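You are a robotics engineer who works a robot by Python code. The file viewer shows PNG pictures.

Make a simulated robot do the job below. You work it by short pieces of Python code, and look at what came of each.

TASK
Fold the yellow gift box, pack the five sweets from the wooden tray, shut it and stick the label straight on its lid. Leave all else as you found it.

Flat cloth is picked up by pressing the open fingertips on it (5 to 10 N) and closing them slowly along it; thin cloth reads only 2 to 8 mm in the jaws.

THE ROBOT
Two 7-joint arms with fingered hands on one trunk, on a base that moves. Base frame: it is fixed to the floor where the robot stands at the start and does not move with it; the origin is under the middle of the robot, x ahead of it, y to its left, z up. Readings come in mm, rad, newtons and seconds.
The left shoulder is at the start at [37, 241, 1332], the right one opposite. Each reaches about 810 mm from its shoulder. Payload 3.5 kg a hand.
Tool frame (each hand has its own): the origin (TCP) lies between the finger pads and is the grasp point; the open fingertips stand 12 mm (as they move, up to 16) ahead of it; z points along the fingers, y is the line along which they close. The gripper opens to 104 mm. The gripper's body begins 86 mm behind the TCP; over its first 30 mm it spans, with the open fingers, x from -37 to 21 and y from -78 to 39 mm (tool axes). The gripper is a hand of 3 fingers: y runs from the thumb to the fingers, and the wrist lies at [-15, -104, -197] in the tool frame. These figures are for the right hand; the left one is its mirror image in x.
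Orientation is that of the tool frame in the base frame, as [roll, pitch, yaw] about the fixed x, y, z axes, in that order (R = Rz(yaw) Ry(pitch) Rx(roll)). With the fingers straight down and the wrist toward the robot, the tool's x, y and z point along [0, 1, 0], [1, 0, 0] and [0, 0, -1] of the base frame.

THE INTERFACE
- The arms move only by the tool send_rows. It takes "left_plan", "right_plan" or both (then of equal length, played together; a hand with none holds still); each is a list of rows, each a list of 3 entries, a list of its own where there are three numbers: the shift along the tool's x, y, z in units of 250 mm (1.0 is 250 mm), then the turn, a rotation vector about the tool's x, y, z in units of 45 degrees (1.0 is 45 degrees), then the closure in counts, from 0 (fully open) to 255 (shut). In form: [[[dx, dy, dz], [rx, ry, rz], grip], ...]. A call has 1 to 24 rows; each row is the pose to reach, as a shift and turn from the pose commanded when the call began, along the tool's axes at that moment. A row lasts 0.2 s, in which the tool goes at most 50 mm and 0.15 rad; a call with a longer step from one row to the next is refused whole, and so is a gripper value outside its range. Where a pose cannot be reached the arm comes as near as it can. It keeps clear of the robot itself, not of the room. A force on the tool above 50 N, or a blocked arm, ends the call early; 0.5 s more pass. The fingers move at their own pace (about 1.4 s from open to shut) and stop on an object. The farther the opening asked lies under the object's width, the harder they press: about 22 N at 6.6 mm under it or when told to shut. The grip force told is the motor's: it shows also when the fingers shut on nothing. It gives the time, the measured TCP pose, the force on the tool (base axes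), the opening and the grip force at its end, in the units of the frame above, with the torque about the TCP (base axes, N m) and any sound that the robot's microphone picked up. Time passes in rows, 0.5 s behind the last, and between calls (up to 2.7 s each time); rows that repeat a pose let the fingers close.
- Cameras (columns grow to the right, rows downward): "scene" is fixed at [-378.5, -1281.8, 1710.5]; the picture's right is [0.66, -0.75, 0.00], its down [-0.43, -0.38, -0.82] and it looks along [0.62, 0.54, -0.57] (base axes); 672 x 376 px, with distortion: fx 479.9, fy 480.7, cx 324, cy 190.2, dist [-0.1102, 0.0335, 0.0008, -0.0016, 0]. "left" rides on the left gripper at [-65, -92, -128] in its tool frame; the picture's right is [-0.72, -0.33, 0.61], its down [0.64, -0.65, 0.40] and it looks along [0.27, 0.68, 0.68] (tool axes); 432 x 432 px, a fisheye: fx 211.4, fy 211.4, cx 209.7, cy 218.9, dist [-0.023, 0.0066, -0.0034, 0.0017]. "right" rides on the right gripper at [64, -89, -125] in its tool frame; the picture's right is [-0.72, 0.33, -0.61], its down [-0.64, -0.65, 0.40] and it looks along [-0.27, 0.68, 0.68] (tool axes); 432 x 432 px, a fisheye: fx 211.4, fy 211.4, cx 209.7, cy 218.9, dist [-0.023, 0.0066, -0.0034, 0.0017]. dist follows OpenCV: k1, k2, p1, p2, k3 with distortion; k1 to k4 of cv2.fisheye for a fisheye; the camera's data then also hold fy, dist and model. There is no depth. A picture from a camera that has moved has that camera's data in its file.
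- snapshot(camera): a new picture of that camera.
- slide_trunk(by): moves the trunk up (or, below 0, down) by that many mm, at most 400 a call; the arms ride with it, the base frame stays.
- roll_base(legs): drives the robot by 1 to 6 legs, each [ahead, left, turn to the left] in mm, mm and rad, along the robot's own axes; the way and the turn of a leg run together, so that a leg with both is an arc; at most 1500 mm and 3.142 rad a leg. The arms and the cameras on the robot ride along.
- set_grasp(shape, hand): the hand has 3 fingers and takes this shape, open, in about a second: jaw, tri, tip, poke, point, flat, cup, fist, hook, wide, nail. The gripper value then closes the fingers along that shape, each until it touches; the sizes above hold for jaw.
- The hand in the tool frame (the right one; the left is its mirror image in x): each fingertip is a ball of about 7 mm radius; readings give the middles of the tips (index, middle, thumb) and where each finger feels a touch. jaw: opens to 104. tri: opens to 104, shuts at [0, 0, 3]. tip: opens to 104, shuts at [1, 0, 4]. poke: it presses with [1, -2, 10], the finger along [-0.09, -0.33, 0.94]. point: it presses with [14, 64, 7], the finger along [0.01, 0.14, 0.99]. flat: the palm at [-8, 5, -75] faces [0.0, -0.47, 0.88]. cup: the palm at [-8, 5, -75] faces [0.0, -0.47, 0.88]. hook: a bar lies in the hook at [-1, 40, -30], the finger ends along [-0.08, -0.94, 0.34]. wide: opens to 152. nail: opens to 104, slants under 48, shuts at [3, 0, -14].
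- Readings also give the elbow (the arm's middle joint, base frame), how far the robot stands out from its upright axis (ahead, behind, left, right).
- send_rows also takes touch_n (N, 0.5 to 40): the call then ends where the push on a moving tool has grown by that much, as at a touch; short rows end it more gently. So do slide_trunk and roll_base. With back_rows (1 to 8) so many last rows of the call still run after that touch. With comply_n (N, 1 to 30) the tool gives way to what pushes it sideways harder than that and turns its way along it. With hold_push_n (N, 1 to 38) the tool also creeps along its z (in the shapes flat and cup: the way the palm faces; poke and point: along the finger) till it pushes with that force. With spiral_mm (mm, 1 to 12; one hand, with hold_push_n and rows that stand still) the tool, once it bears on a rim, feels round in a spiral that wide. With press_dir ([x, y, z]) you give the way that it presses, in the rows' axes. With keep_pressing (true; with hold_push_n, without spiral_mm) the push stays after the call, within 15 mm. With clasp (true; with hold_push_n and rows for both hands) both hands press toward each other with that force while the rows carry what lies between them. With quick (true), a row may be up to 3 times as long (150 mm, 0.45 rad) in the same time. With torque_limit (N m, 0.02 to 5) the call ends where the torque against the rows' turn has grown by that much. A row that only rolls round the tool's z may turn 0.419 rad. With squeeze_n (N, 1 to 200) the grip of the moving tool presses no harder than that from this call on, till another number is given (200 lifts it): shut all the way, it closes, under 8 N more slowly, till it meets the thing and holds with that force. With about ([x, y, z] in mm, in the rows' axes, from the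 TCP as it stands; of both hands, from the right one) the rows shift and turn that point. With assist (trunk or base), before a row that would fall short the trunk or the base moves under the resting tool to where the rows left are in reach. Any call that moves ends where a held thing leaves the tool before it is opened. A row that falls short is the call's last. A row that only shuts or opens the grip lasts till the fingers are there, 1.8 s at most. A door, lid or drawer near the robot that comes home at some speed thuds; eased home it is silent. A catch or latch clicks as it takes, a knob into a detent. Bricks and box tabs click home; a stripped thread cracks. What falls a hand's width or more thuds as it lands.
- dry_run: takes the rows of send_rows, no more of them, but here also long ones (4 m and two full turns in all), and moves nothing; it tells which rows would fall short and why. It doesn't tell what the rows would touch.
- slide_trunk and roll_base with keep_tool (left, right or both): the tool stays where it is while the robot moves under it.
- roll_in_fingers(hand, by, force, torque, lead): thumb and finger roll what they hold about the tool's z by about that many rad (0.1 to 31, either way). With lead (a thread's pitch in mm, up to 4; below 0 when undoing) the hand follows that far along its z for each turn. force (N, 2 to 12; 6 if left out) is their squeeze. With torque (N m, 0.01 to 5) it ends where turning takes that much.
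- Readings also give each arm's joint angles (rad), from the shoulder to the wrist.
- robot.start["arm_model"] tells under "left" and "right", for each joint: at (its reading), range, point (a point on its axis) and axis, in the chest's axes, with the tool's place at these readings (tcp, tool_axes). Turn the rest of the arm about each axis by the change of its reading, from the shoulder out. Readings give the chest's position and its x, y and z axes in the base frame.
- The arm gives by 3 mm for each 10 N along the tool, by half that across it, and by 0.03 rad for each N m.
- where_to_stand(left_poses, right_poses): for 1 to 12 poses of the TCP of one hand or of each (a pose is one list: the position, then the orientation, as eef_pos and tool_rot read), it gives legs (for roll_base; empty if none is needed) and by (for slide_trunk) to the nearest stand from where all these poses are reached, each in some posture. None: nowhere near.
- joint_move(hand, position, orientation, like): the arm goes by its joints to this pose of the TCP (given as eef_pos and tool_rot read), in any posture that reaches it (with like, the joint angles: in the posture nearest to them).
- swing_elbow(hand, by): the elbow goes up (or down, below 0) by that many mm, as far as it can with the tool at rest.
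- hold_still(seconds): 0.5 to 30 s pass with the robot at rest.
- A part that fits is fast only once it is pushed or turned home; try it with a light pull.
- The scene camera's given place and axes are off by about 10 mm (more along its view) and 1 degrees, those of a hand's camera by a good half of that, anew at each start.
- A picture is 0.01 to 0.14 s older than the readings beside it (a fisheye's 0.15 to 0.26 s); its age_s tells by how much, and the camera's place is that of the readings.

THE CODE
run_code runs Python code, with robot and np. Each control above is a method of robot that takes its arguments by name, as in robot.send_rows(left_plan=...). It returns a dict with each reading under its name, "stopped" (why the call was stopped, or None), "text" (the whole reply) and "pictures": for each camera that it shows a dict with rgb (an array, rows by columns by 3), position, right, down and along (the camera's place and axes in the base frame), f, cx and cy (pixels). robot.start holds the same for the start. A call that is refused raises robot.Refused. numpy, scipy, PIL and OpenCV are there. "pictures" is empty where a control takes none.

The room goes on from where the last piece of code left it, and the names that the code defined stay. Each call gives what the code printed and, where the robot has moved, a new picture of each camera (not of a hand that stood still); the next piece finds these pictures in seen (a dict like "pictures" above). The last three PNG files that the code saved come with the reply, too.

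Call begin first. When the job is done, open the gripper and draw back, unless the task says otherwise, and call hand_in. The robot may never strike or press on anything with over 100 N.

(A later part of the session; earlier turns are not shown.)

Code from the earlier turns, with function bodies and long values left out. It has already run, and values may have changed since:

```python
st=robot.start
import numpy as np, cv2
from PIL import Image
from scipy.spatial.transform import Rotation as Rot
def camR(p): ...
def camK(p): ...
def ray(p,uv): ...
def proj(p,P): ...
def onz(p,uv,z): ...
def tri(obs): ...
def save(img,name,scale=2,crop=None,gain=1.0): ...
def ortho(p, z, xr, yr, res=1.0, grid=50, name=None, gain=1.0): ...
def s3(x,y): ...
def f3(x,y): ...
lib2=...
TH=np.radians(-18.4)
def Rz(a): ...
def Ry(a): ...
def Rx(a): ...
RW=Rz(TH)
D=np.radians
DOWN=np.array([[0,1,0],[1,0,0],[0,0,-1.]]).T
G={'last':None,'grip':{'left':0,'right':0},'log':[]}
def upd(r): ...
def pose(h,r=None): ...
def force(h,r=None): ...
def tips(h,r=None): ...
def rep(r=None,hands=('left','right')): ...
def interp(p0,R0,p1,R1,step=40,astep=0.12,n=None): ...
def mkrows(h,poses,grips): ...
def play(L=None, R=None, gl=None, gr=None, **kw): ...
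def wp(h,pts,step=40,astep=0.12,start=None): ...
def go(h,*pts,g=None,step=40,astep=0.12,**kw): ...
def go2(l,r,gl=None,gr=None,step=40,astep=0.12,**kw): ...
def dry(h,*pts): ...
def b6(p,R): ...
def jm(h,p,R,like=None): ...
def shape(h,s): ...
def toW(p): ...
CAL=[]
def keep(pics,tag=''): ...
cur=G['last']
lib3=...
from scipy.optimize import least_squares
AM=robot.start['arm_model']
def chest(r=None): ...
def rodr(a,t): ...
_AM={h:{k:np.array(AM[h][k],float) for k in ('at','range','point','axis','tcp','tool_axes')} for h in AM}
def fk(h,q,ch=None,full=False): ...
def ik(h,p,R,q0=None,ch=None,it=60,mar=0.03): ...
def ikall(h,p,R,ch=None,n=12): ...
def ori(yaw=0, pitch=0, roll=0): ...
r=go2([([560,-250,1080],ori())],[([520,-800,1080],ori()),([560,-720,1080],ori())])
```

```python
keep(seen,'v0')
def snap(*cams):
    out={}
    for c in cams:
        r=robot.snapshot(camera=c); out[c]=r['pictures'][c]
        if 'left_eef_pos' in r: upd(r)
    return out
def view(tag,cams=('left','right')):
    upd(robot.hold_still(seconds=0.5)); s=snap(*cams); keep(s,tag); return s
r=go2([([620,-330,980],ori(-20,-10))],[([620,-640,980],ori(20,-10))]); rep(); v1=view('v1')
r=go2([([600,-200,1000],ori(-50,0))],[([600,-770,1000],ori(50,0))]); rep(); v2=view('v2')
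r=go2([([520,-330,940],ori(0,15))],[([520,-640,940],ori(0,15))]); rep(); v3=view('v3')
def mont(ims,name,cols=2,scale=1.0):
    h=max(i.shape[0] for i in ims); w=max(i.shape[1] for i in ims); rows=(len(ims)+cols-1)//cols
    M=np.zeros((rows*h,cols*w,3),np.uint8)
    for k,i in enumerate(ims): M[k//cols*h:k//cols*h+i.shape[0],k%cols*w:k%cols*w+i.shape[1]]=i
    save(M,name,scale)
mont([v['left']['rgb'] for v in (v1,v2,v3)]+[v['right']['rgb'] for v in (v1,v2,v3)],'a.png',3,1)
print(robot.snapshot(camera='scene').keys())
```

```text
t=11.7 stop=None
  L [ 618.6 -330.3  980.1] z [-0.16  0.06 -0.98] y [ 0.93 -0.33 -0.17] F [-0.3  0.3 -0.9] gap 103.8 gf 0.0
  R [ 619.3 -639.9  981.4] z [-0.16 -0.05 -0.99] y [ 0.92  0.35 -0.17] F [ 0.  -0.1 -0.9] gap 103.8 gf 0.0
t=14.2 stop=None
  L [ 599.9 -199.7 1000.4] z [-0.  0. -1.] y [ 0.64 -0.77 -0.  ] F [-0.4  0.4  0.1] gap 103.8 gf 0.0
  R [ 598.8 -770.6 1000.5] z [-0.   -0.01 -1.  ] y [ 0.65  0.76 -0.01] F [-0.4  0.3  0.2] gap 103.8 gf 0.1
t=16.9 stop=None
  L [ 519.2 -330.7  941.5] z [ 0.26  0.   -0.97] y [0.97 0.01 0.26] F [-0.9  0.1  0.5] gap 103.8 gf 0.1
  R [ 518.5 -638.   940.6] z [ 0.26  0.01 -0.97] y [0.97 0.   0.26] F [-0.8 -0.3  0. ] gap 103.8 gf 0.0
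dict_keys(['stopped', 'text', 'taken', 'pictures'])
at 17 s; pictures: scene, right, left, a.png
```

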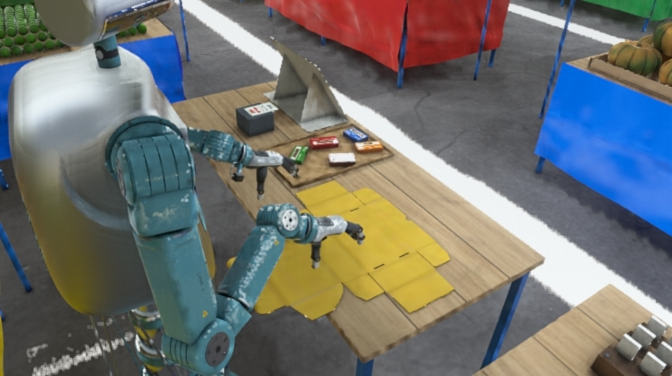

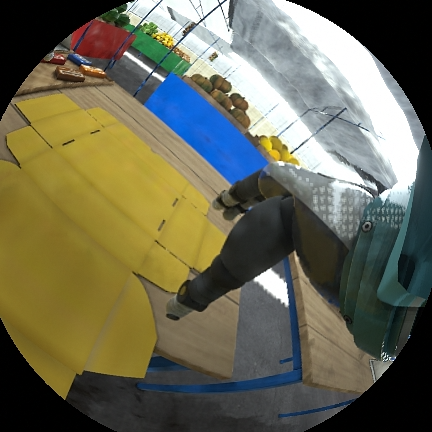

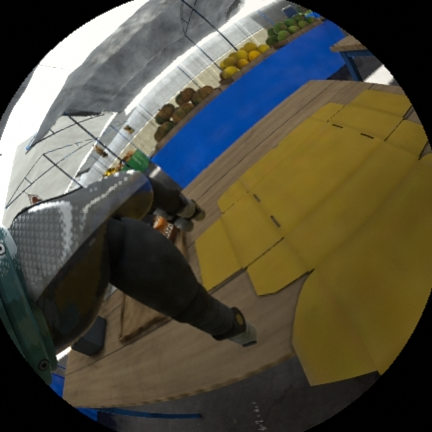

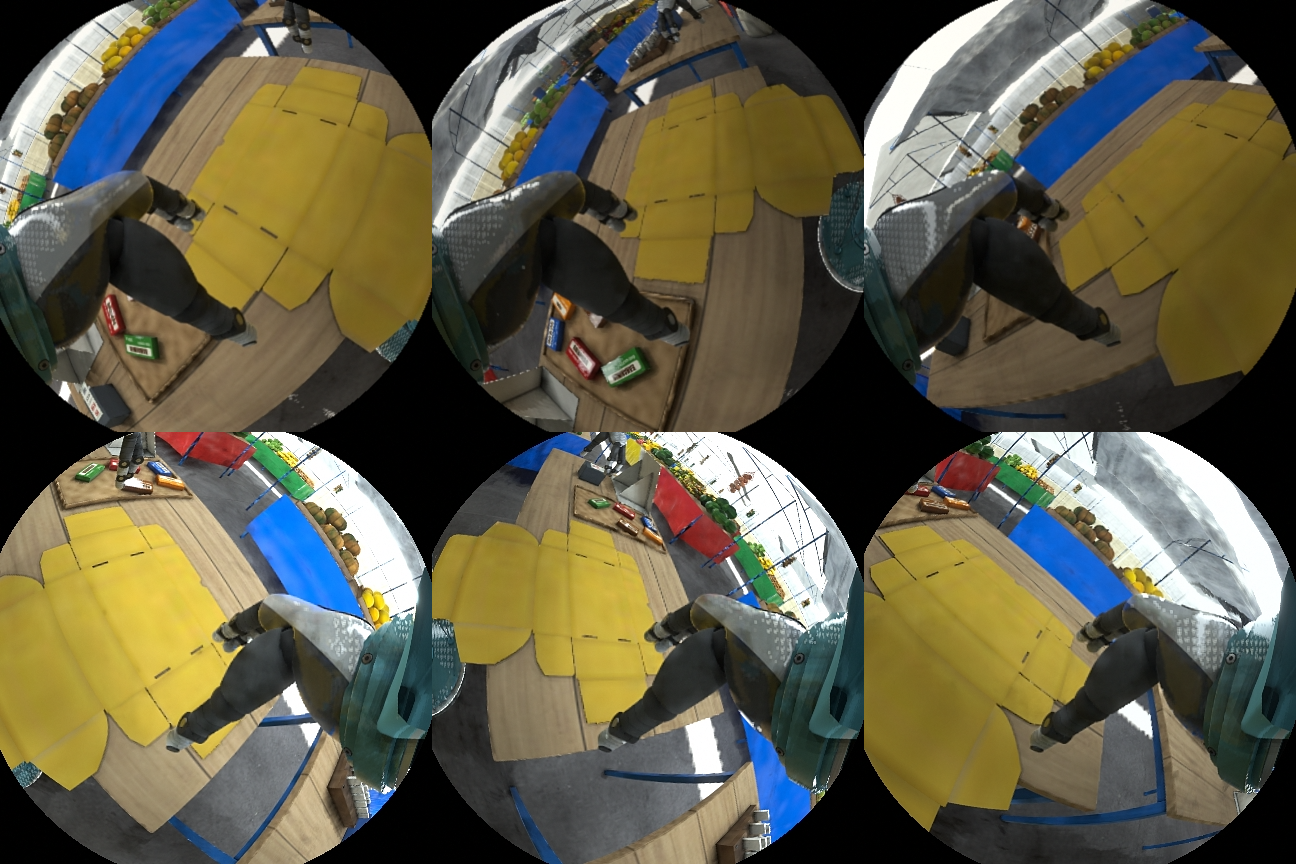

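```python
for i,e in enumerate(CAL): print(i,e['cam'],e['tag'])
ims=[ortho(e['p'],812,(300,900),(-800,-170),1.0,50,gain=1.3 if e['cam']=='left' else 1) for e in CAL if e['tag'] in('v1','v2')]
mont(ims,'a.png',2,1)
```

```text
0 scene start
1 right start
2 left start
3 scene ready
4 right ready
5 left ready
6 scene drive
7 right drive
8 left drive
9 scene v0
10 right v0
11 left v0
12 left v1
13 right v1
14 left v2
15 right v2
16 left v3
17 right v3
at 17 s; pictures: a.png
```

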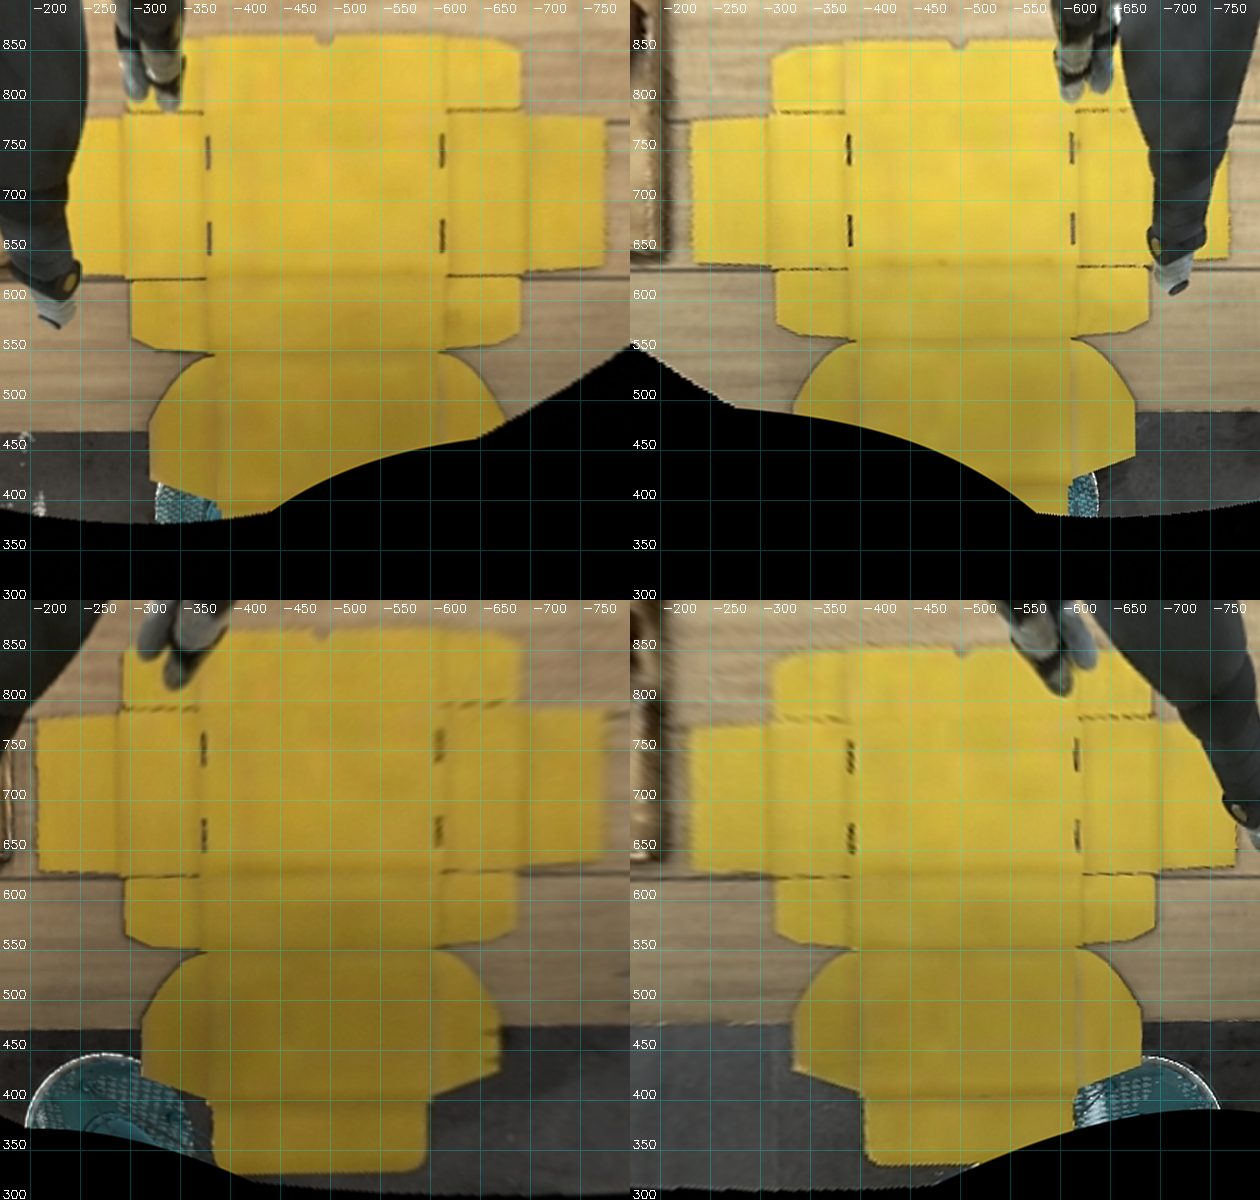

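```python
lib4=r'''
CORR=globals().get('CORR',{'scene':np.zeros(6),'left':np.zeros(6),'right':np.zeros(6)})
def fix(p,cam,c=None):
    c=CORR[cam] if c is None else c
    R=camR(p); q=dict(p); q['position']=p['position']+R@c[:3]
    R2=R@Rot.from_rotvec(c[3:6]/1000).as_matrix()
    q['right'],q['down'],q['along']=R2.T; return q
def cam(c,pics=None):
    return fix(toW((pics or seen)[c]),c)
'''
open('lib4.py','w').write(lib4); exec(lib4)
def patch(p,X,half,res=1.0):
    im=ortho(p,X[2],(X[0]-half,X[0]+half+res/2),(X[1]-half,X[1]+half+res/2),res,0).astype(np.float32)
    return im
def feat(im):
    g=np.log(im+12); g=g-cv2.GaussianBlur(g,(0,0),10)
    return cv2.GaussianBlur(g,(0,0),1.0)
def match(pr,X,p,X2,half=22,srch=22):
    T=feat(patch(pr,X,half+15))[15:-15,15:-15]; raw=patch(p,X2,half+srch+15); I=feat(raw)[15:-15,15:-15]
    m=cv2.matchTemplate(I,T,cv2.TM_CCOEFF_NORMED); _,mx,_,loc=cv2.minMaxLoc(m); c,r=loc
    if c in(0,m.shape[1]-1) or r in(0,m.shape[0]-1): return None,0
    dc=0.5*(m[r,c-1]-m[r,c+1])/(m[r,c-1]-2*m[r,c]+m[r,c+1]); dr=0.5*(m[r-1,c]-m[r+1,c])/(m[r-1,c]-2*m[r,c]+m[r+1,c])
    return np.array([X2[0]+srch-(r+dr),X2[1]+srch-(c+dc),X2[2]]),mx
F0=[(12,748,-378),(12,662,-379),(12,750,-612),(12,664,-612),(12,550,-380),(12,548,-612),(12,858,-494),(12,785,-772),(12,635,-770),(12,626,-692),(12,788,-692),(12,622,-300),(12,565,-305),(12,565,-685),(12,625,-615),(12,790,-615),(12,622,-375),(12,788,-372),
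    (13,780,-232),(13,637,-233),(13,785,-312),(13,845,-315),(12,845,-688),(14,403,-378),(14,403,-598),(14,428,-312),(14,428,-670),(14,330,-390),(14,335,-590)]
def matchall(PX,srch,thr):
    obs=[]
    for j,(ri,x,y) in enumerate(F0):
        pr0=CAL[ri]['p']; uvr=proj(pr0,[x,y,812])[0]; pr=fix(pr0,CAL[ri]['cam'])
        z=812 if PX is None else PX[j,2]
        X=onz(pr,uvr,z)[0]
        for i,e in enumerate(CAL):
            if i in (6,9): continue
            p=fix(e['p'],e['cam'])
            if i==ri: obs.append((j,i,uvr,1)); continue
            uv=proj(p,X)[0]
            if e['cam']!='scene' and np.hypot(uv[0]-210,uv[1]-219)>225: continue
            Y,s=match(pr,X,p,X,srch=srch if e['cam']!='scene' or PX is not None else 40)
            if s>thr: obs.append((j,i,proj(p,Y)[0],s))
    return obs
def BA(obs,PX=None):
    n=len(F0); X0=np.array([[x,y,812.] for _,x,y in F0]) if PX is None else PX
    names=['scene','left','right']; by={}
    for j,i,uv,s in obs: by.setdefault(i,[]).append((j,uv))
    def f(v,sep=False):
        X=v[18:].reshape(-1,3); out=[]
        for i,l in by.items():
            k=names.index(CAL[i]['cam']); p=fix(CAL[i]['p'],None,v[6*k:6*k+6])
            out.append((proj(p,X[[a for a,b in l]])-np.array([b for a,b in l])).ravel())
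        if sep: return dict(zip(by,out))
        out.append(v[:18]/np.array([15]*3+[20]*3+([7]*3+[12]*3)*2)*0.5); out.append((X[:,2]-np.median(X[:,2]))/10*0.3)
        return np.concatenate(out)
    s=least_squares(f,np.r_[CORR['scene'],CORR['left'],CORR['right'],X0.ravel()],loss='cauchy',f_scale=0.7)
    for k in range(3): CORR[names[k]]=s.x[6*k:6*k+6]
    for i,e in f(s.x,True).items(): print(i,CAL[i]['cam'],len(e)//2,np.round(np.median(np.abs(e)),2),np.round(np.median(e.reshape(-1,2),0),2),end='; ')
    print(); print({k:np.round(v,1) for k,v in CORR.items()})
    return s.x[18:].reshape(-1,3)
obs=matchall(None,22,0.6); PX=BA(obs)
obs=matchall(PX,8,0.6); PX=BA(obs,PX)
print(np.round(PX,1))
```

```text
0 scene 23 0.07 [-0.04 -0.  ]; 1 right 17 0.42 [-0.46 -0.27]; 3 scene 27 0.08 [-0.04  0.01]; 7 right 26 0.19 [ 0.09 -0.08]; 8 left 24 0.26 [0.58 0.01]; 10 right 21 0.69 [0.17 1.31]; 11 left 21 0.23 [-0.25  0.15]; 12 left 20 0.1 [ 0.03 -0.09]; 13 right 20 0.14 [-0.14 -0.11]; 14 left 26 0.14 [-0.14 -0.09]; 15 right 19 0.22 [0.27 0.02]; 16 left 18 0.24 [-0.05  0.05]; 17 right 19 0.17 [-0.08 -0.12]; 4 right 7 1.4 [1.39 0.2 ]; 
{'scene': array([ -2.6,  -4.3,  10. , -10. ,  25.3,  -7.2]), 'left': array([-5.3, -3. ,  7.9,  4.8, 22.3,  0.1]), 'right': array([  2.4,   3.1, -21.6, -14.5,   9.3,  -4.1])}
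0 scene 25 0.09 [-0.03  0.01]; 1 right 16 0.4 [-0.45 -0.24]; 3 scene 28 0.08 [-0.03  0.01]; 7 right 26 0.2 [ 0.08 -0.22]; 8 left 26 0.38 [0.75 0.1 ]; 10 right 21 0.61 [0.23 1.1 ]; 11 left 21 0.28 [-0.23  0.29]; 12 left 20 0.11 [-0.03 -0.11]; 13 right 20 0.19 [-0.21 -0.15]; 14 left 27 0.14 [-0.1  -0.11]; 15 right 20 0.19 [0.24 0.03]; 16 left 18 0.21 [0.03 0.07]; 17 right 19 0.18 [-0.08 -0.11]; 4 right 19 0.28 [0.17 0.27]; 2 left 4 0.31 [-0.22 -0.39]; 5 left 1 0.52 [-0.82 -0.22]; 
{'scene': array([ -4.4,  -7.2,   9.4, -12.2,  26.6,  -8.5]), 'left': array([-5.2, -2.7,  8. ,  5.1, 22.1, -1.5]), 'right': array([  2.9,   2.9, -21.9, -15.4,   9. ,  -4.2])}
[[ 754.2 -383.5  804.2]
 [ 667.9 -383.7  804.1]
 [ 756.  -621.8  804.8]
 [ 669.3 -622.   804.4]
 [ 554.6 -383.5  803.8]
 [ 550.5 -623.1  803.8]
 [ 864.3 -501.4  804.3]
 [ 790.9 -785.5  805.6]
 [ 638.3 -785.8  804.7]
 [ 629.6 -705.4  804.3]
 [ 794.5 -703.9  804.9]
 [ 628.3 -303.1  803.4]
 [ 570.7 -307.5  802.9]
 [ 567.3 -697.8  804.5]
 [ 629.6 -625.   804.1]
 [ 797.2 -625.3  804. ]
 [ 628.2 -379.3  803.2]
 [ 794.1 -378.3  804.4]
 [ 785.2 -217.1  803.1]
 [ 633.6 -215.1  801.5]
 [ 791.2 -302.1  803.1]
 [ 855.7 -305.8  803.5]
 [ 851.2 -698.5  805.6]
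 [ 400.  -389.6  801.3]
 [ 397.2 -615.7  804. ]
 [ 427.1 -320.4  804. ]
 [ 421.4 -687.7  804.8]
 [ 324.6 -401.   802.2]
 [ 326.6 -609.2  803.7]]
at 17 s; pictures: none, as the robot has not moved
```

```python
def probe(h,d,n=3.0,step=4,**kw):
    p,R=pose(h); return go(h,p+np.array(d,float),step=step,touch_n=n,**kw)
go('left',([540,-250,950],ori()))
go('right',([560,-780,880],ori()),([560,-780,835],ori()),g=255)
r=probe('right',[0,0,-30],2.0,2); rep(hands=['right']); print(np.round(tips('right'),1)); print(r['text'])
upd(robot.hold_still(seconds=0.5)); rep(hands=['right'])
go('right',[560,-780,850],[650,-560,850],[650,-560,830])
r=probe('right',[0,0,-25],2.0,2); rep(hands=['right']); print(np.round(tips('right'),1))
upd(robot.hold_still(seconds=0.5)); rep(hands=['right'])
```

```text
t=23.6 stop=stopped in row 14 (right hand): the force on the tool changed by as much as was asked; the commanded pose now lies on the row's line, as far along as the tool got
  R [ 559.5 -780.2  810.8] z [ 0.  0. -1.] y [ 1. -0.  0.] F [ 0.1 -0.9  0.3] gap 0.0 gf 21.9
[[ 562.3 -774.4  806.9]
 [ 559.9 -791.1  807.7]
 [ 557.7 -781.8  809.9]]
time: 23.6
left_eef_pos: [434.1, -406.4, 949.6]
left_tool_rot: [-3.138, 0.005, 1.244]
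left_contact_force: [0.2, 0.2, 0.2]
left_ft_torque: [-0.01, 0.01, -0.02]
left_finger_gap: 103.8
left_grasp_force: 0.1
left_shape: jaw
left_fingertips: [[-6.5, 57.4, 3.2], [10.3, 59.3, 3.6], [0.4, -59.6, 2.5]]
left_joint angles: [0.456, 0.873, -0.833, 2.086, 0.354, -1.253, 0.981]
left_elbow: [229.1, -99.6, 1146.5]
right_eef_pos: [284.6, -916.9, 810.8]
right_tool_rot: [3.139, -0.002, 1.247]
right_contact_force: [-0.2, -0.9, 0.3]
right_ft_torque: [0.04, 0.0, -0.01]
right_finger_gap: 0.0
right_grasp_force: 21.9
right_shape: jaw
right_fingertips: [[5.8, 2.8, 3.9], [-10.9, 0.5, 3.1], [-1.6, -1.8, 0.9]]
right_joint angles: [0.112, 0.51, -0.347, 1.56, 0.265, -0.843, 0.403]
right_elbow: [-92.8, -876.0, 1065.3]
right joints allow a turn about the tool's z of: [2.443, -1.745]
trunk travel left (down, up): [-427.0, 327.0]
robot x, y, heading: [-48.2, -490.0, -0.324]
stands out: [506.0, 240.0, 533.0, 450.0]
chest position: [-30.9, -498.3, 1331.7]
chest axes: [[0.9464, -0.3194, -0.0486], [0.3198, 0.9475, -0.0001], [0.0461, -0.0155, 0.9988]]
stopped in row 14 (right hand): the force on the tool changed by as much as was asked; the commanded pose now lies on the row's line, as far along as the tool got
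t=24.1 stop=None
  R [ 560.7 -782.6  812.2] z [ 0.  0. -1.] y [ 1. -0.  0.] F [-0.1  0.1  0.5] gap 0.0 gf 22.4
t=29.2 stop=stopped in row 10 (right hand): the force on the tool changed by as much as was asked; the commanded pose now lies on the row's line, as far along as the tool got
  R [ 651.4 -558.8  814.5] z [ 0.  0. -1.] y [ 1. -0.  0.] F [0.5 0.8 0.6] gap 0.0 gf 21.8
[[ 654.2 -553.   810.6]
 [ 651.9 -569.7  811.4]
 [ 649.6 -560.4  813.6]]
t=29.7 stop=None
  R [ 651.5 -558.7  814.5] z [ 0.  0. -1.] y [ 1. -0.  0.] F [ 0.2 -0.2  0.5] gap 0.0 gf 22.2
at 30 s; pictures: scene, right, left
```

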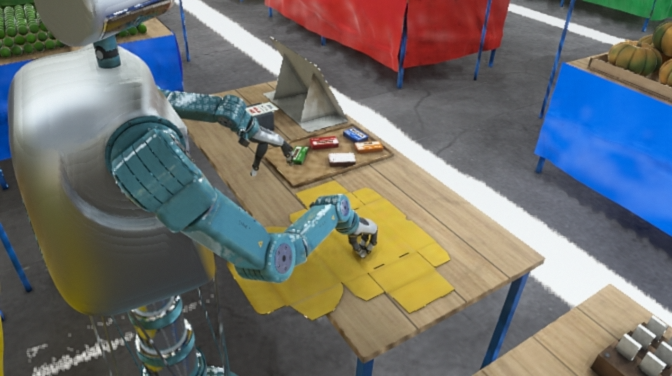

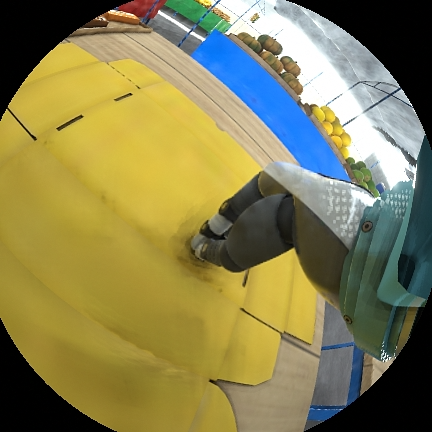

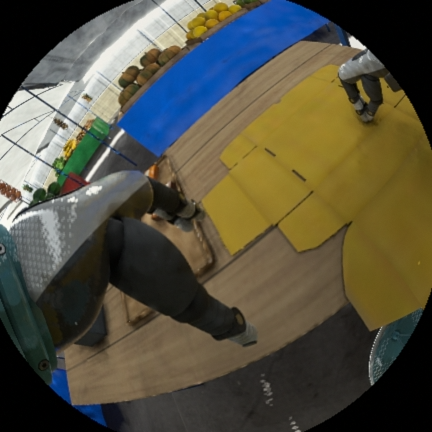

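```python
close_view=cam('right')
go('right',[650,-560,900],[600,-700,950])
ims=[ortho(fix(CAL[i]['p'],CAL[i]['cam']),803,(310,890),(-810,-190),0.5,0,gain=1.3 if CAL[i]['cam']=='left' else 1) for i in (12,13,14,15,10,16,17)]
st_=np.array(ims).astype(float)
ok=(st_[...,0]>110)&(st_[...,0]>st_[...,2]*1.2)
st_=st_/np.array([np.median(s[200:500,450:800].reshape(-1,3),0) for s in st_])[:,None,None,:]*np.array([205,175,60])
import warnings; warnings.simplefilter('ignore')
st2=np.where(ok[...,None],st_,np.nan); M=np.nanmedian(st2,0); M=np.where(np.isnan(M),np.median(st_,0),M)
M=np.clip(M,0,255).astype(np.uint8)
g=M.astype(float); g=np.clip(g+(g-cv2.GaussianBlur(g,(0,0),12))*2,0,255).astype(np.uint8)
for x in range(350,890,50): cv2.putText(g,'-%d'%x,(0,int((890-x)*2)+4),0,0.45,(255,255,255),1)
for y in range(-800,-190,50): cv2.putText(g,'|%d'%y,(int((-190-y)*2)-2,14),0,0.45,(255,255,255),1)
Image.fromarray(g).save('a.png')
ortho(close_view,803,(520,880),(-720,-330),0.4,20,'b.png');
```

```text
at 32 s; pictures: scene, right, a.png, b.png
```

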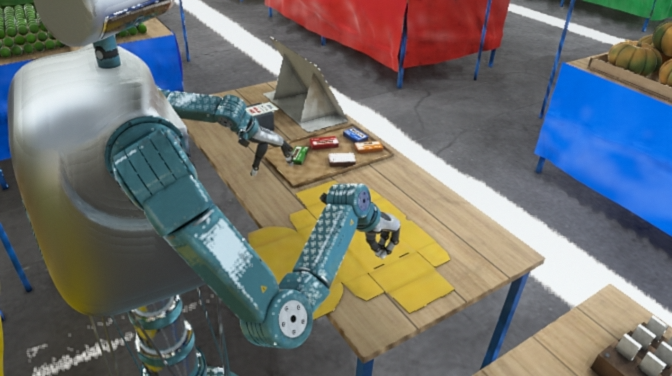

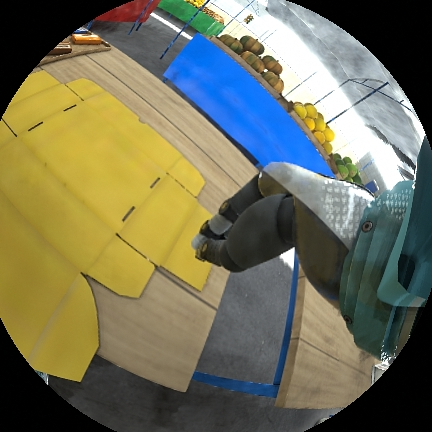

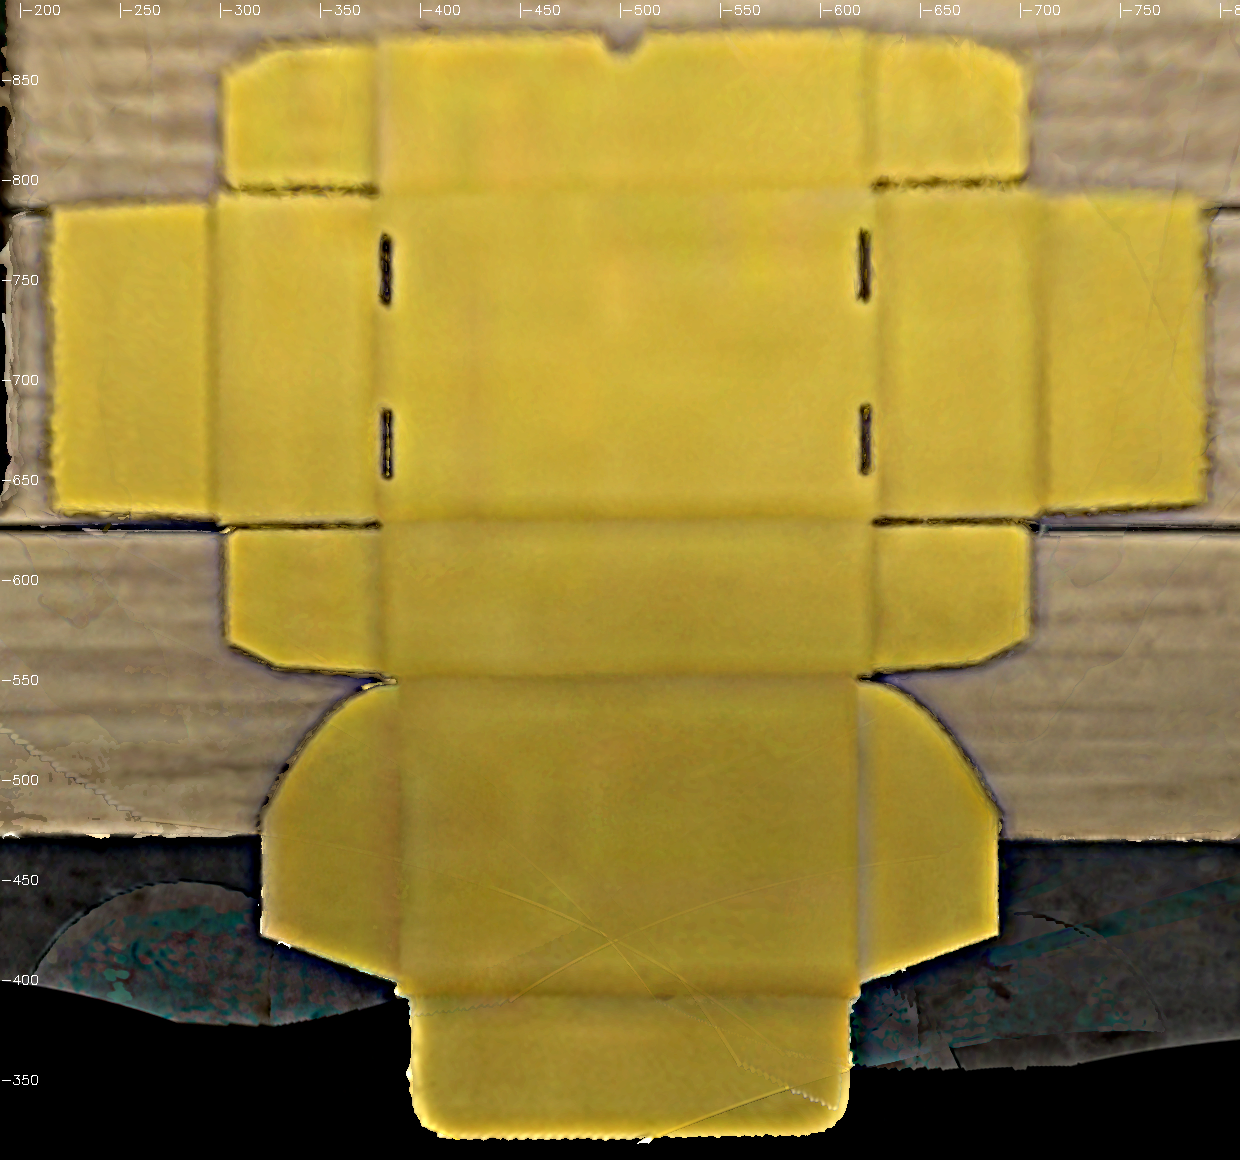

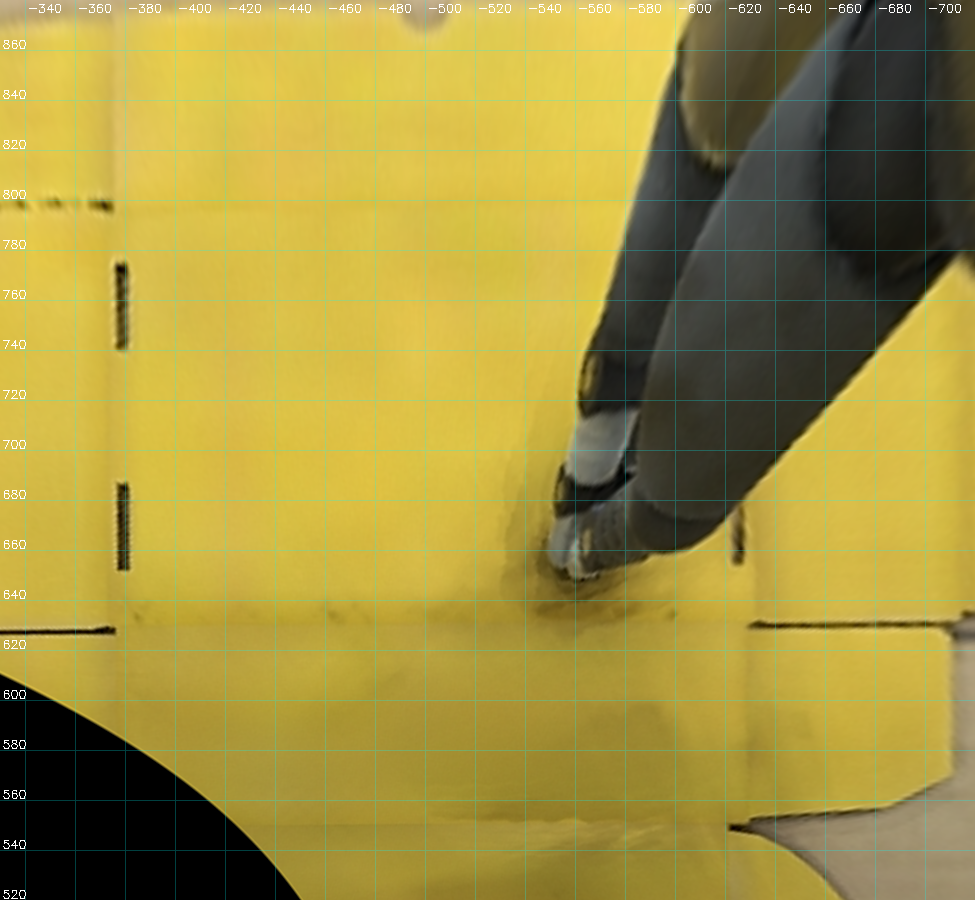

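```python
def plane(p,O,ex,ey,xr,yr,res=0.5,grid=20,gain=1.0):
    # image right = ex, image up = ey
    xs=np.arange(xr[0],xr[1],res); ys=np.arange(yr[1],yr[0],-res); X,Y=np.meshgrid(xs,ys)
    P=np.array(O,float)+X.reshape(-1,1)*np.array(ex,float)+Y.reshape(-1,1)*np.array(ey,float)
    uv=proj(p,P).reshape(X.shape+(2,)).astype(np.float32)
    im=cv2.remap(p['rgb'],uv[...,0],uv[...,1],cv2.INTER_CUBIC)
    im=np.clip(255*(im/255.)**(1/gain),0,255).astype(np.uint8)
    if grid:
        ov=im.copy()
        gx=np.arange(np.ceil(xr[0]/grid)*grid,xr[1],grid); gy=np.arange(np.ceil(yr[0]/grid)*grid,yr[1],grid)
        for x in gx: c=int(round((x-xr[0])/res)); cv2.line(ov,(c,0),(c,im.shape[0]),(0,255,255),1)
        for y in gy: r=int(round((yr[1]-y)/res)); cv2.line(ov,(0,r),(im.shape[1],r),(0,255,255),1)
        im=cv2.addWeighted(im,0.8,ov,0.2,0)
        for x in gx: cv2.putText(im,'%d'%x,(int((x-xr[0])/res)+1,10),0,0.33,(255,255,255),1)
        for y in gy: cv2.putText(im,'%d'%y,(1,int((yr[1]-y)/res)-2),0,0.33,(255,255,255),1)
    return im
r=go2([([700,-400,930],ori(-45,35))],[([580,-590,930],ori(0,0))],gr=0); rep()
p,R=pose('left'); print('cam',p+R@np.array([-65,-92,-128]))
ims=[]
for s,g in (('jaw',0),('jaw',255),('nail',0),('nail',150),('nail',255),('poke',0),('point',0),('flat',0),('hook',0)):
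    if G['last']['right_shape']!=s: shape('right',s)
    if g: go('right',pose('right')[0],g=g)
    upd(robot.hold_still(seconds=0.5))
    c=cam('left',snap('left')); p,R=pose('right')
    print(s,g,G['last']['right_fingertips'],G['last']['right_finger_gap'])
    im=plane(c,p,R[:,1],-R[:,2],(-110,130),(-30,160),0.55,20,1.5); cv2.putText(im,s+str(g),(40,40),0,0.7,(255,0,0),2); ims.append(im)
mont(ims,'a.png',3,1)
```

```text
t=33.8 stop=None
  L [ 700.6 -402.3  931.1] z [ 0.41 -0.4  -0.82] y [ 0.58 -0.58  0.57] F [ 0.   0.3 -0.3] gap 103.8 gf 0.0
  R [ 580.5 -591.6  928.5] z [-0.   -0.01 -1.  ] y [ 1. -0. -0.] F [-0.5 -0.5 -1.3] gap 96.6 gf 0.1
cam [ 548.96497472 -343.68763881  982.46908148]
jaw 0 [[5.6, 56.9, 2.4], [-11.7, 58.9, 4.2], [-0.1, -59.0, 2.2]] 96.6
jaw 255 [[5.5, 46.5, 5.7], [-10.4, 1.8, 3.5], [2.2, 5.6, -1.3]] 19.6
nail 0 [[0.2, 53.6, 3.7], [-9.7, -3.6, -47.0], [-0.2, -59.5, 2.4]] 94.1
nail 150 [[0.7, 29.1, -14.1], [-9.7, -3.6, -47.0], [0.8, -29.7, -15.6]] 43.3
nail 255 [[3.8, 2.8, -14.4], [-9.1, -3.7, -52.0], [1.1, -7.3, -15.7]] 0.0
poke 0 [[2.6, 0.4, 2.9], [-9.5, -4.7, -47.1], [5.7, -2.5, -40.9]] 0.0
point 0 [[13.9, 62.7, 0.0], [-9.5, -7.0, -57.5], [17.7, 30.8, -27.1]] 96.1
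flat 0 [[12.2, 96.1, -23.6], [-10.9, 106.9, -18.9], [41.1, 56.9, -46.6]] 0.4
hook 0 [[8.6, 32.9, -17.7], [-9.8, 37.4, -10.7], [48.7, 49.1, -41.7]] 39.9
at 54 s; pictures: scene, right, left, a.png
```

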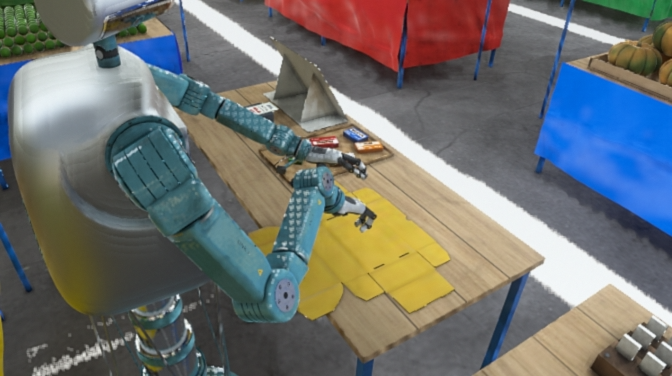

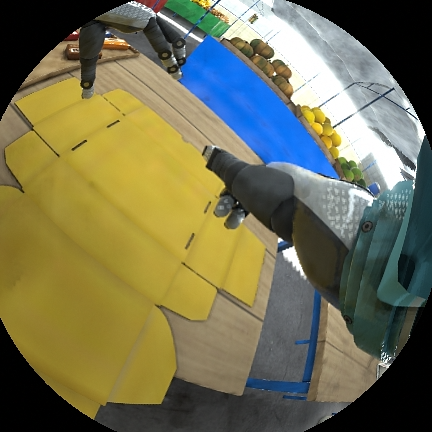

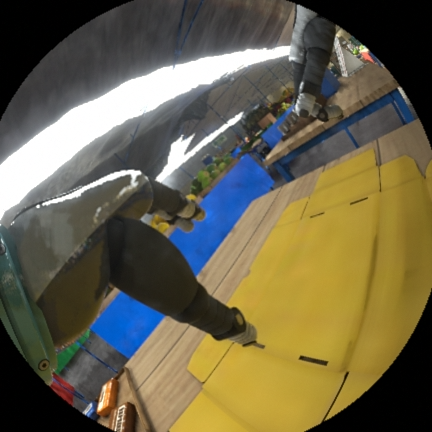

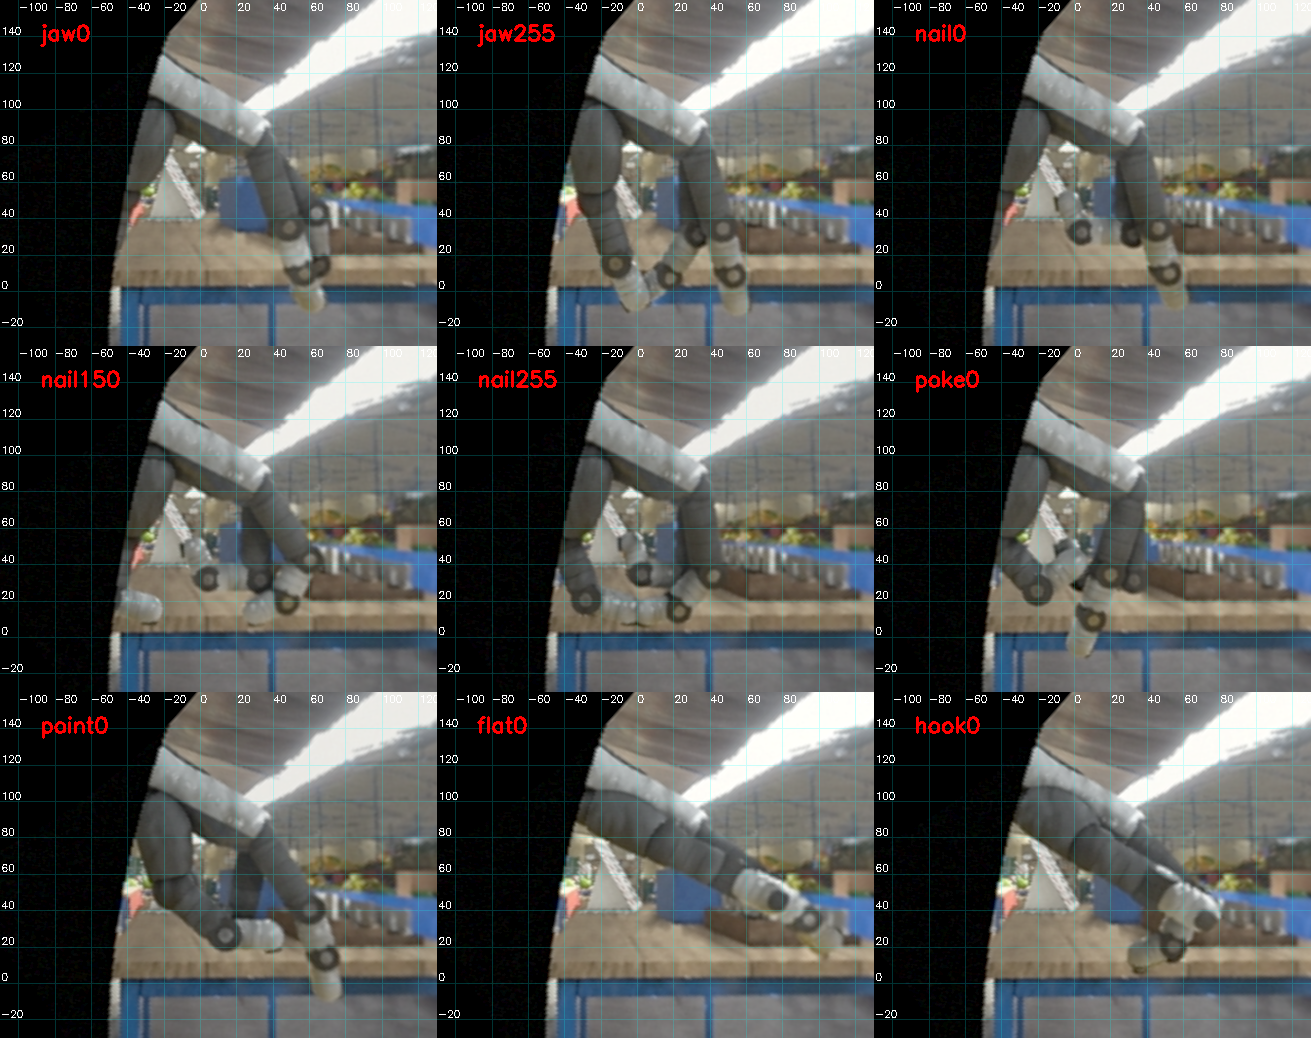

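```python
shape('right','nail')
go2([([600,-330,930],ori(-45,0))],[([620,-720,930],ori(60,0))])
r=upd(robot.slide_trunk(by=-100)); rep(); print(chest()); print(r['stands out'],r['trunk travel left (down, up)'])
go2([([620,-360,900],ori(-45,0))],[([680,-760,880],ori(90,0))]); rep()
v4=view('v4'); 
lib4b=r'''
def fix(p,cam,c=None):
    c=CORR[cam] if c is None else c
    R=camR(p); q=dict(p); q['position']=p['position']+R@c[:3]
    R2=R@Rot.from_rotvec(c[3:6]/1000).as_matrix()
    q['right'],q['down'],q['along']=R2.T
    if len(c)>6: q['f']=p['f']*(1+c[6]/1000); q['fy']=p['fy']*(1+c[6]/1000); q['cx']=p['cx']+c[7]; q['cy']=p['cy']+c[8]
    return q
'''
open('lib4.py','a').write(lib4b); exec(lib4b)
# close view back to raw
c0=CORR['right']; Rraw=camR(close_view)@Rot.from_rotvec(c0[3:6]/1000).as_matrix().T
raw=dict(close_view); raw['position']=close_view['position']-Rraw@c0[:3]; raw['right'],raw['down'],raw['along']=Rraw.T
CAL.append({'cam':'right','p':raw,'tag':'close'})
for k in CORR: CORR[k]=np.r_[CORR[k][:6],0,0,0]
def BA(obs,PX):
    names=['scene','left','right']; by={}
    for j,i,uv,s in obs:
        if i in (4,5,7,8,10,11): continue
        by.setdefault(i,[]).append((j,uv))
    def f(v,sep=False):
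        X=v[27:].reshape(-1,3); out=[]
        for i,l in by.items():
            k=names.index(CAL[i]['cam']); p=fix(CAL[i]['p'],None,v[9*k:9*k+9])
            out.append((proj(p,X[[a for a,b in l]])-np.array([b for a,b in l])).ravel())
        if sep: return dict(zip(by,out))
        out.append(v[:27]/np.array([15]*3+[20]*3+[10,2,2]+([7]*3+[12]*3+[15,3,3])*2)*0.5); out.append((X[:,2]-803)/2*0.3)
        return np.concatenate(out)
    s=least_squares(f,np.r_[CORR['scene'],CORR['left'],CORR['right'],PX.ravel()],loss='cauchy',f_scale=0.7)
    for k in range(3): CORR[names[k]]=s.x[9*k:9*k+9]
    for i,e in f(s.x,True).items(): print(i,CAL[i]['cam'],len(e)//2,np.round(np.median(np.abs(e)),2),np.round(np.median(e.reshape(-1,2),0),2),end='; ')
    print(); print({k:np.round(v,1) for k,v in CORR.items()})
    return s.x[27:].reshape(-1,3)
obs=matchall(PX,8,0.6); PX=BA(obs,PX); print(np.round(PX[:7],1))
```

```text
t=60.1 stop=None
  L [ 600.9 -328.5  831.4] z [ 0. -0. -1.] y [ 0.7  -0.71  0.  ] F [ 0.3 -0.2  0. ] gap 103.8 gf 0.1
  R [ 619.2 -720.3  831.3] z [-0. -0. -1.] y [ 0.5   0.87 -0.  ] F [ 0.2 -0.7  0.2] gap 98.7 gf 0.0
(array([ 147.89057057, -481.6419408 , 1232.5       ]), array([[ 9.94280919e-01,  4.37308602e-03,  1.06505222e-01],
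       [-4.27472639e-03,  1.00000458e+00, -5.07684169e-04],
       [-1.06500000e-01,  0.00000000e+00,  9.94300000e-01]]))
[558.0, 240.0, 509.0, 489.0] [-327.0, 427.0]
t=61.5 stop=None
  L [ 620.7 -360.7  898.1] z [-0. -0. -1.] y [ 0.7  -0.71  0.  ] F [-0.1 -0.  -1. ] gap 103.8 gf 0.0
  R [ 681.8 -757.9  878.7] z [-0.    0.01 -1.  ] y [-0.    1.    0.01] F [-0.3  0.4  0. ] gap 98.7 gf 0.1
0 scene 25 0.11 [-0.04 -0.  ]; 1 right 16 0.2 [-0.18 -0.16]; 3 scene 28 0.12 [-0.02 -0.02]; 12 left 20 0.16 [0.1  0.17]; 13 right 21 0.18 [-0.24 -0.15]; 14 left 27 0.13 [ 0.   -0.11]; 15 right 20 0.39 [0.56 0.02]; 16 left 18 0.24 [0.04 0.27]; 17 right 19 0.14 [0.01 0.05]; 20 right 11 0.2 [0.2  0.08]; 18 left 17 0.15 [-0.09 -0.3 ]; 19 right 14 0.18 [-0.09  0.12]; 2 left 4 0.3 [-0.08 -0.5 ]; 
{'scene': array([ 0.9,  1.5,  9.7, -5.8, 20.6, -6.6,  3.8, -1. , -0.3]), 'left': array([-3.7, -3.1,  7.3, -7.8, 13.8,  2.6,  0.3, -0.9,  2.5]), 'right': array([  2.7,   6.4, -17. ,  -6.8,   6.4,   2.5,  -2.9,   0.7,  -0.3])}
[[ 753.1 -383.2  804.5]
 [ 667.4 -383.3  803.8]
 [ 754.8 -620.9  803.9]
 [ 668.2 -621.3  803.8]
 [ 554.4 -383.4  803.1]
 [ 550.3 -622.3  803. ]
 [ 862.7 -500.6  804. ]]
at 62 s; pictures: scene, right, left
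```

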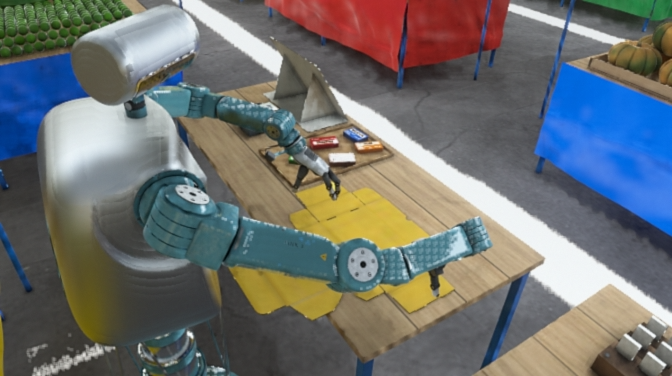

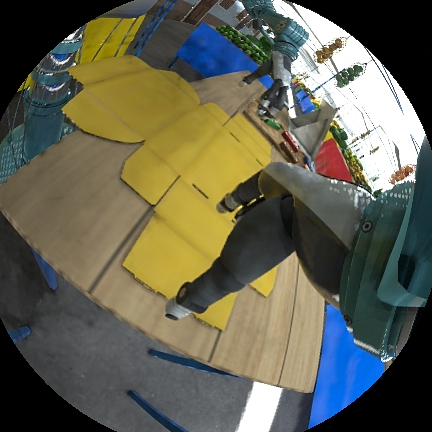

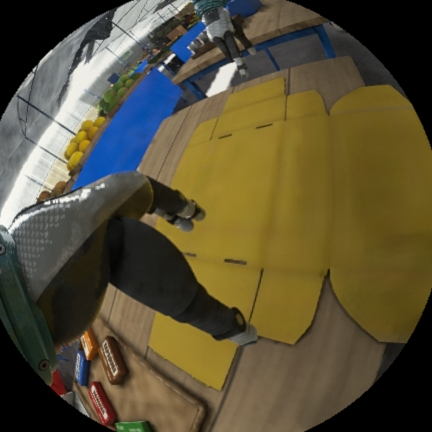

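```python
def grip(h,g,n=3):
    P=[pose(h)]*n
    return play(L=P,gl=g) if h=='left' else play(R=P,gr=g)
def press(h,f,n=4,keep=True,g=None,**kw):
    P=[pose(h)]*n; kw=dict(hold_push_n=f,**kw)
    if keep: kw['keep_pressing']=True
    return play(L=P,gl=g,**kw) if h=='left' else play(R=P,gr=g,**kw)
go2([([690,-480,830],ori(-45,0))],[([690,-778,815],ori(90,6))],gl=80,gr=150)
r=probe('left',[0,0,-20],3,3); rep(hands=['left'])
r=press('left',8); rep()
r=probe('right',[0,0,-28],2,2); rep(); print(np.round(tips('right'),1)); print(G['last']['right_fingertips'])
print([k for k in r])
```

```text
t=64.6 stop=None
  L [ 638.7 -388.9  859.3] z [ 0. -0. -1.] y [ 0.7  -0.71  0.  ] F [-0.3  0.4  0.7] gap 67.8 gf 0.1
t=65.9 stop=None
  L [ 639.1 -389.8  846.6] z [ 0. -0. -1.] y [ 0.7  -0.71  0.  ] F [ 0.5  0.6 -0.4] gap 67.9 gf 0.0
  R [ 683.2 -767.2  854.9] z [ 0.    0.04 -1.  ] y [-0.    1.    0.04] F [-0.7  0.1  0. ] gap 43.7 gf 0.1
t=67.4 stop=None
  L [ 638.8 -388.5  835.7] z [ 0. -0. -1.] y [ 0.7  -0.71  0.  ] F [-0.3 -0.1  0.3] gap 67.9 gf 0.0
  R [ 680.8 -765.3  848.3] z [ 0.    0.04 -1.  ] y [-0.    1.    0.04] F [ 0.2 -0.2 -0.7] gap 43.7 gf 0.0
[[ 679.3 -736.7  863.5]
 [ 690.2 -771.8  895.4]
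 [ 679.9 -796.   862.4]]
[[1.4, 29.2, -14.1], [-9.6, -4.6, -47.3], [0.9, -30.1, -15.3]]
['stopped', 'text', 'time', 'left_eef_pos', 'left_tool_rot', 'left_contact_force', 'left_still pressing with', 'left_ft_torque', 'left_finger_gap', 'left_grasp_force', 'left_shape', 'left_fingertips', 'left_joint angles', 'left_elbow', 'right_eef_pos', 'right_tool_rot', 'right_contact_force', 'right_ft_torque', 'right_finger_gap', 'right_grasp_force', 'right_shape', 'right_fingertips', 'right_joint angles', 'right_elbow', 'right hand out of reach, approached as far as the arm can', "right joints allow a turn about the tool's z of", 'trunk travel left (down, up)', 'robot x, y, heading', 'stands out', 'chest position', 'chest axes', 'pictures']
at 67 s; pictures: scene, right, left
```

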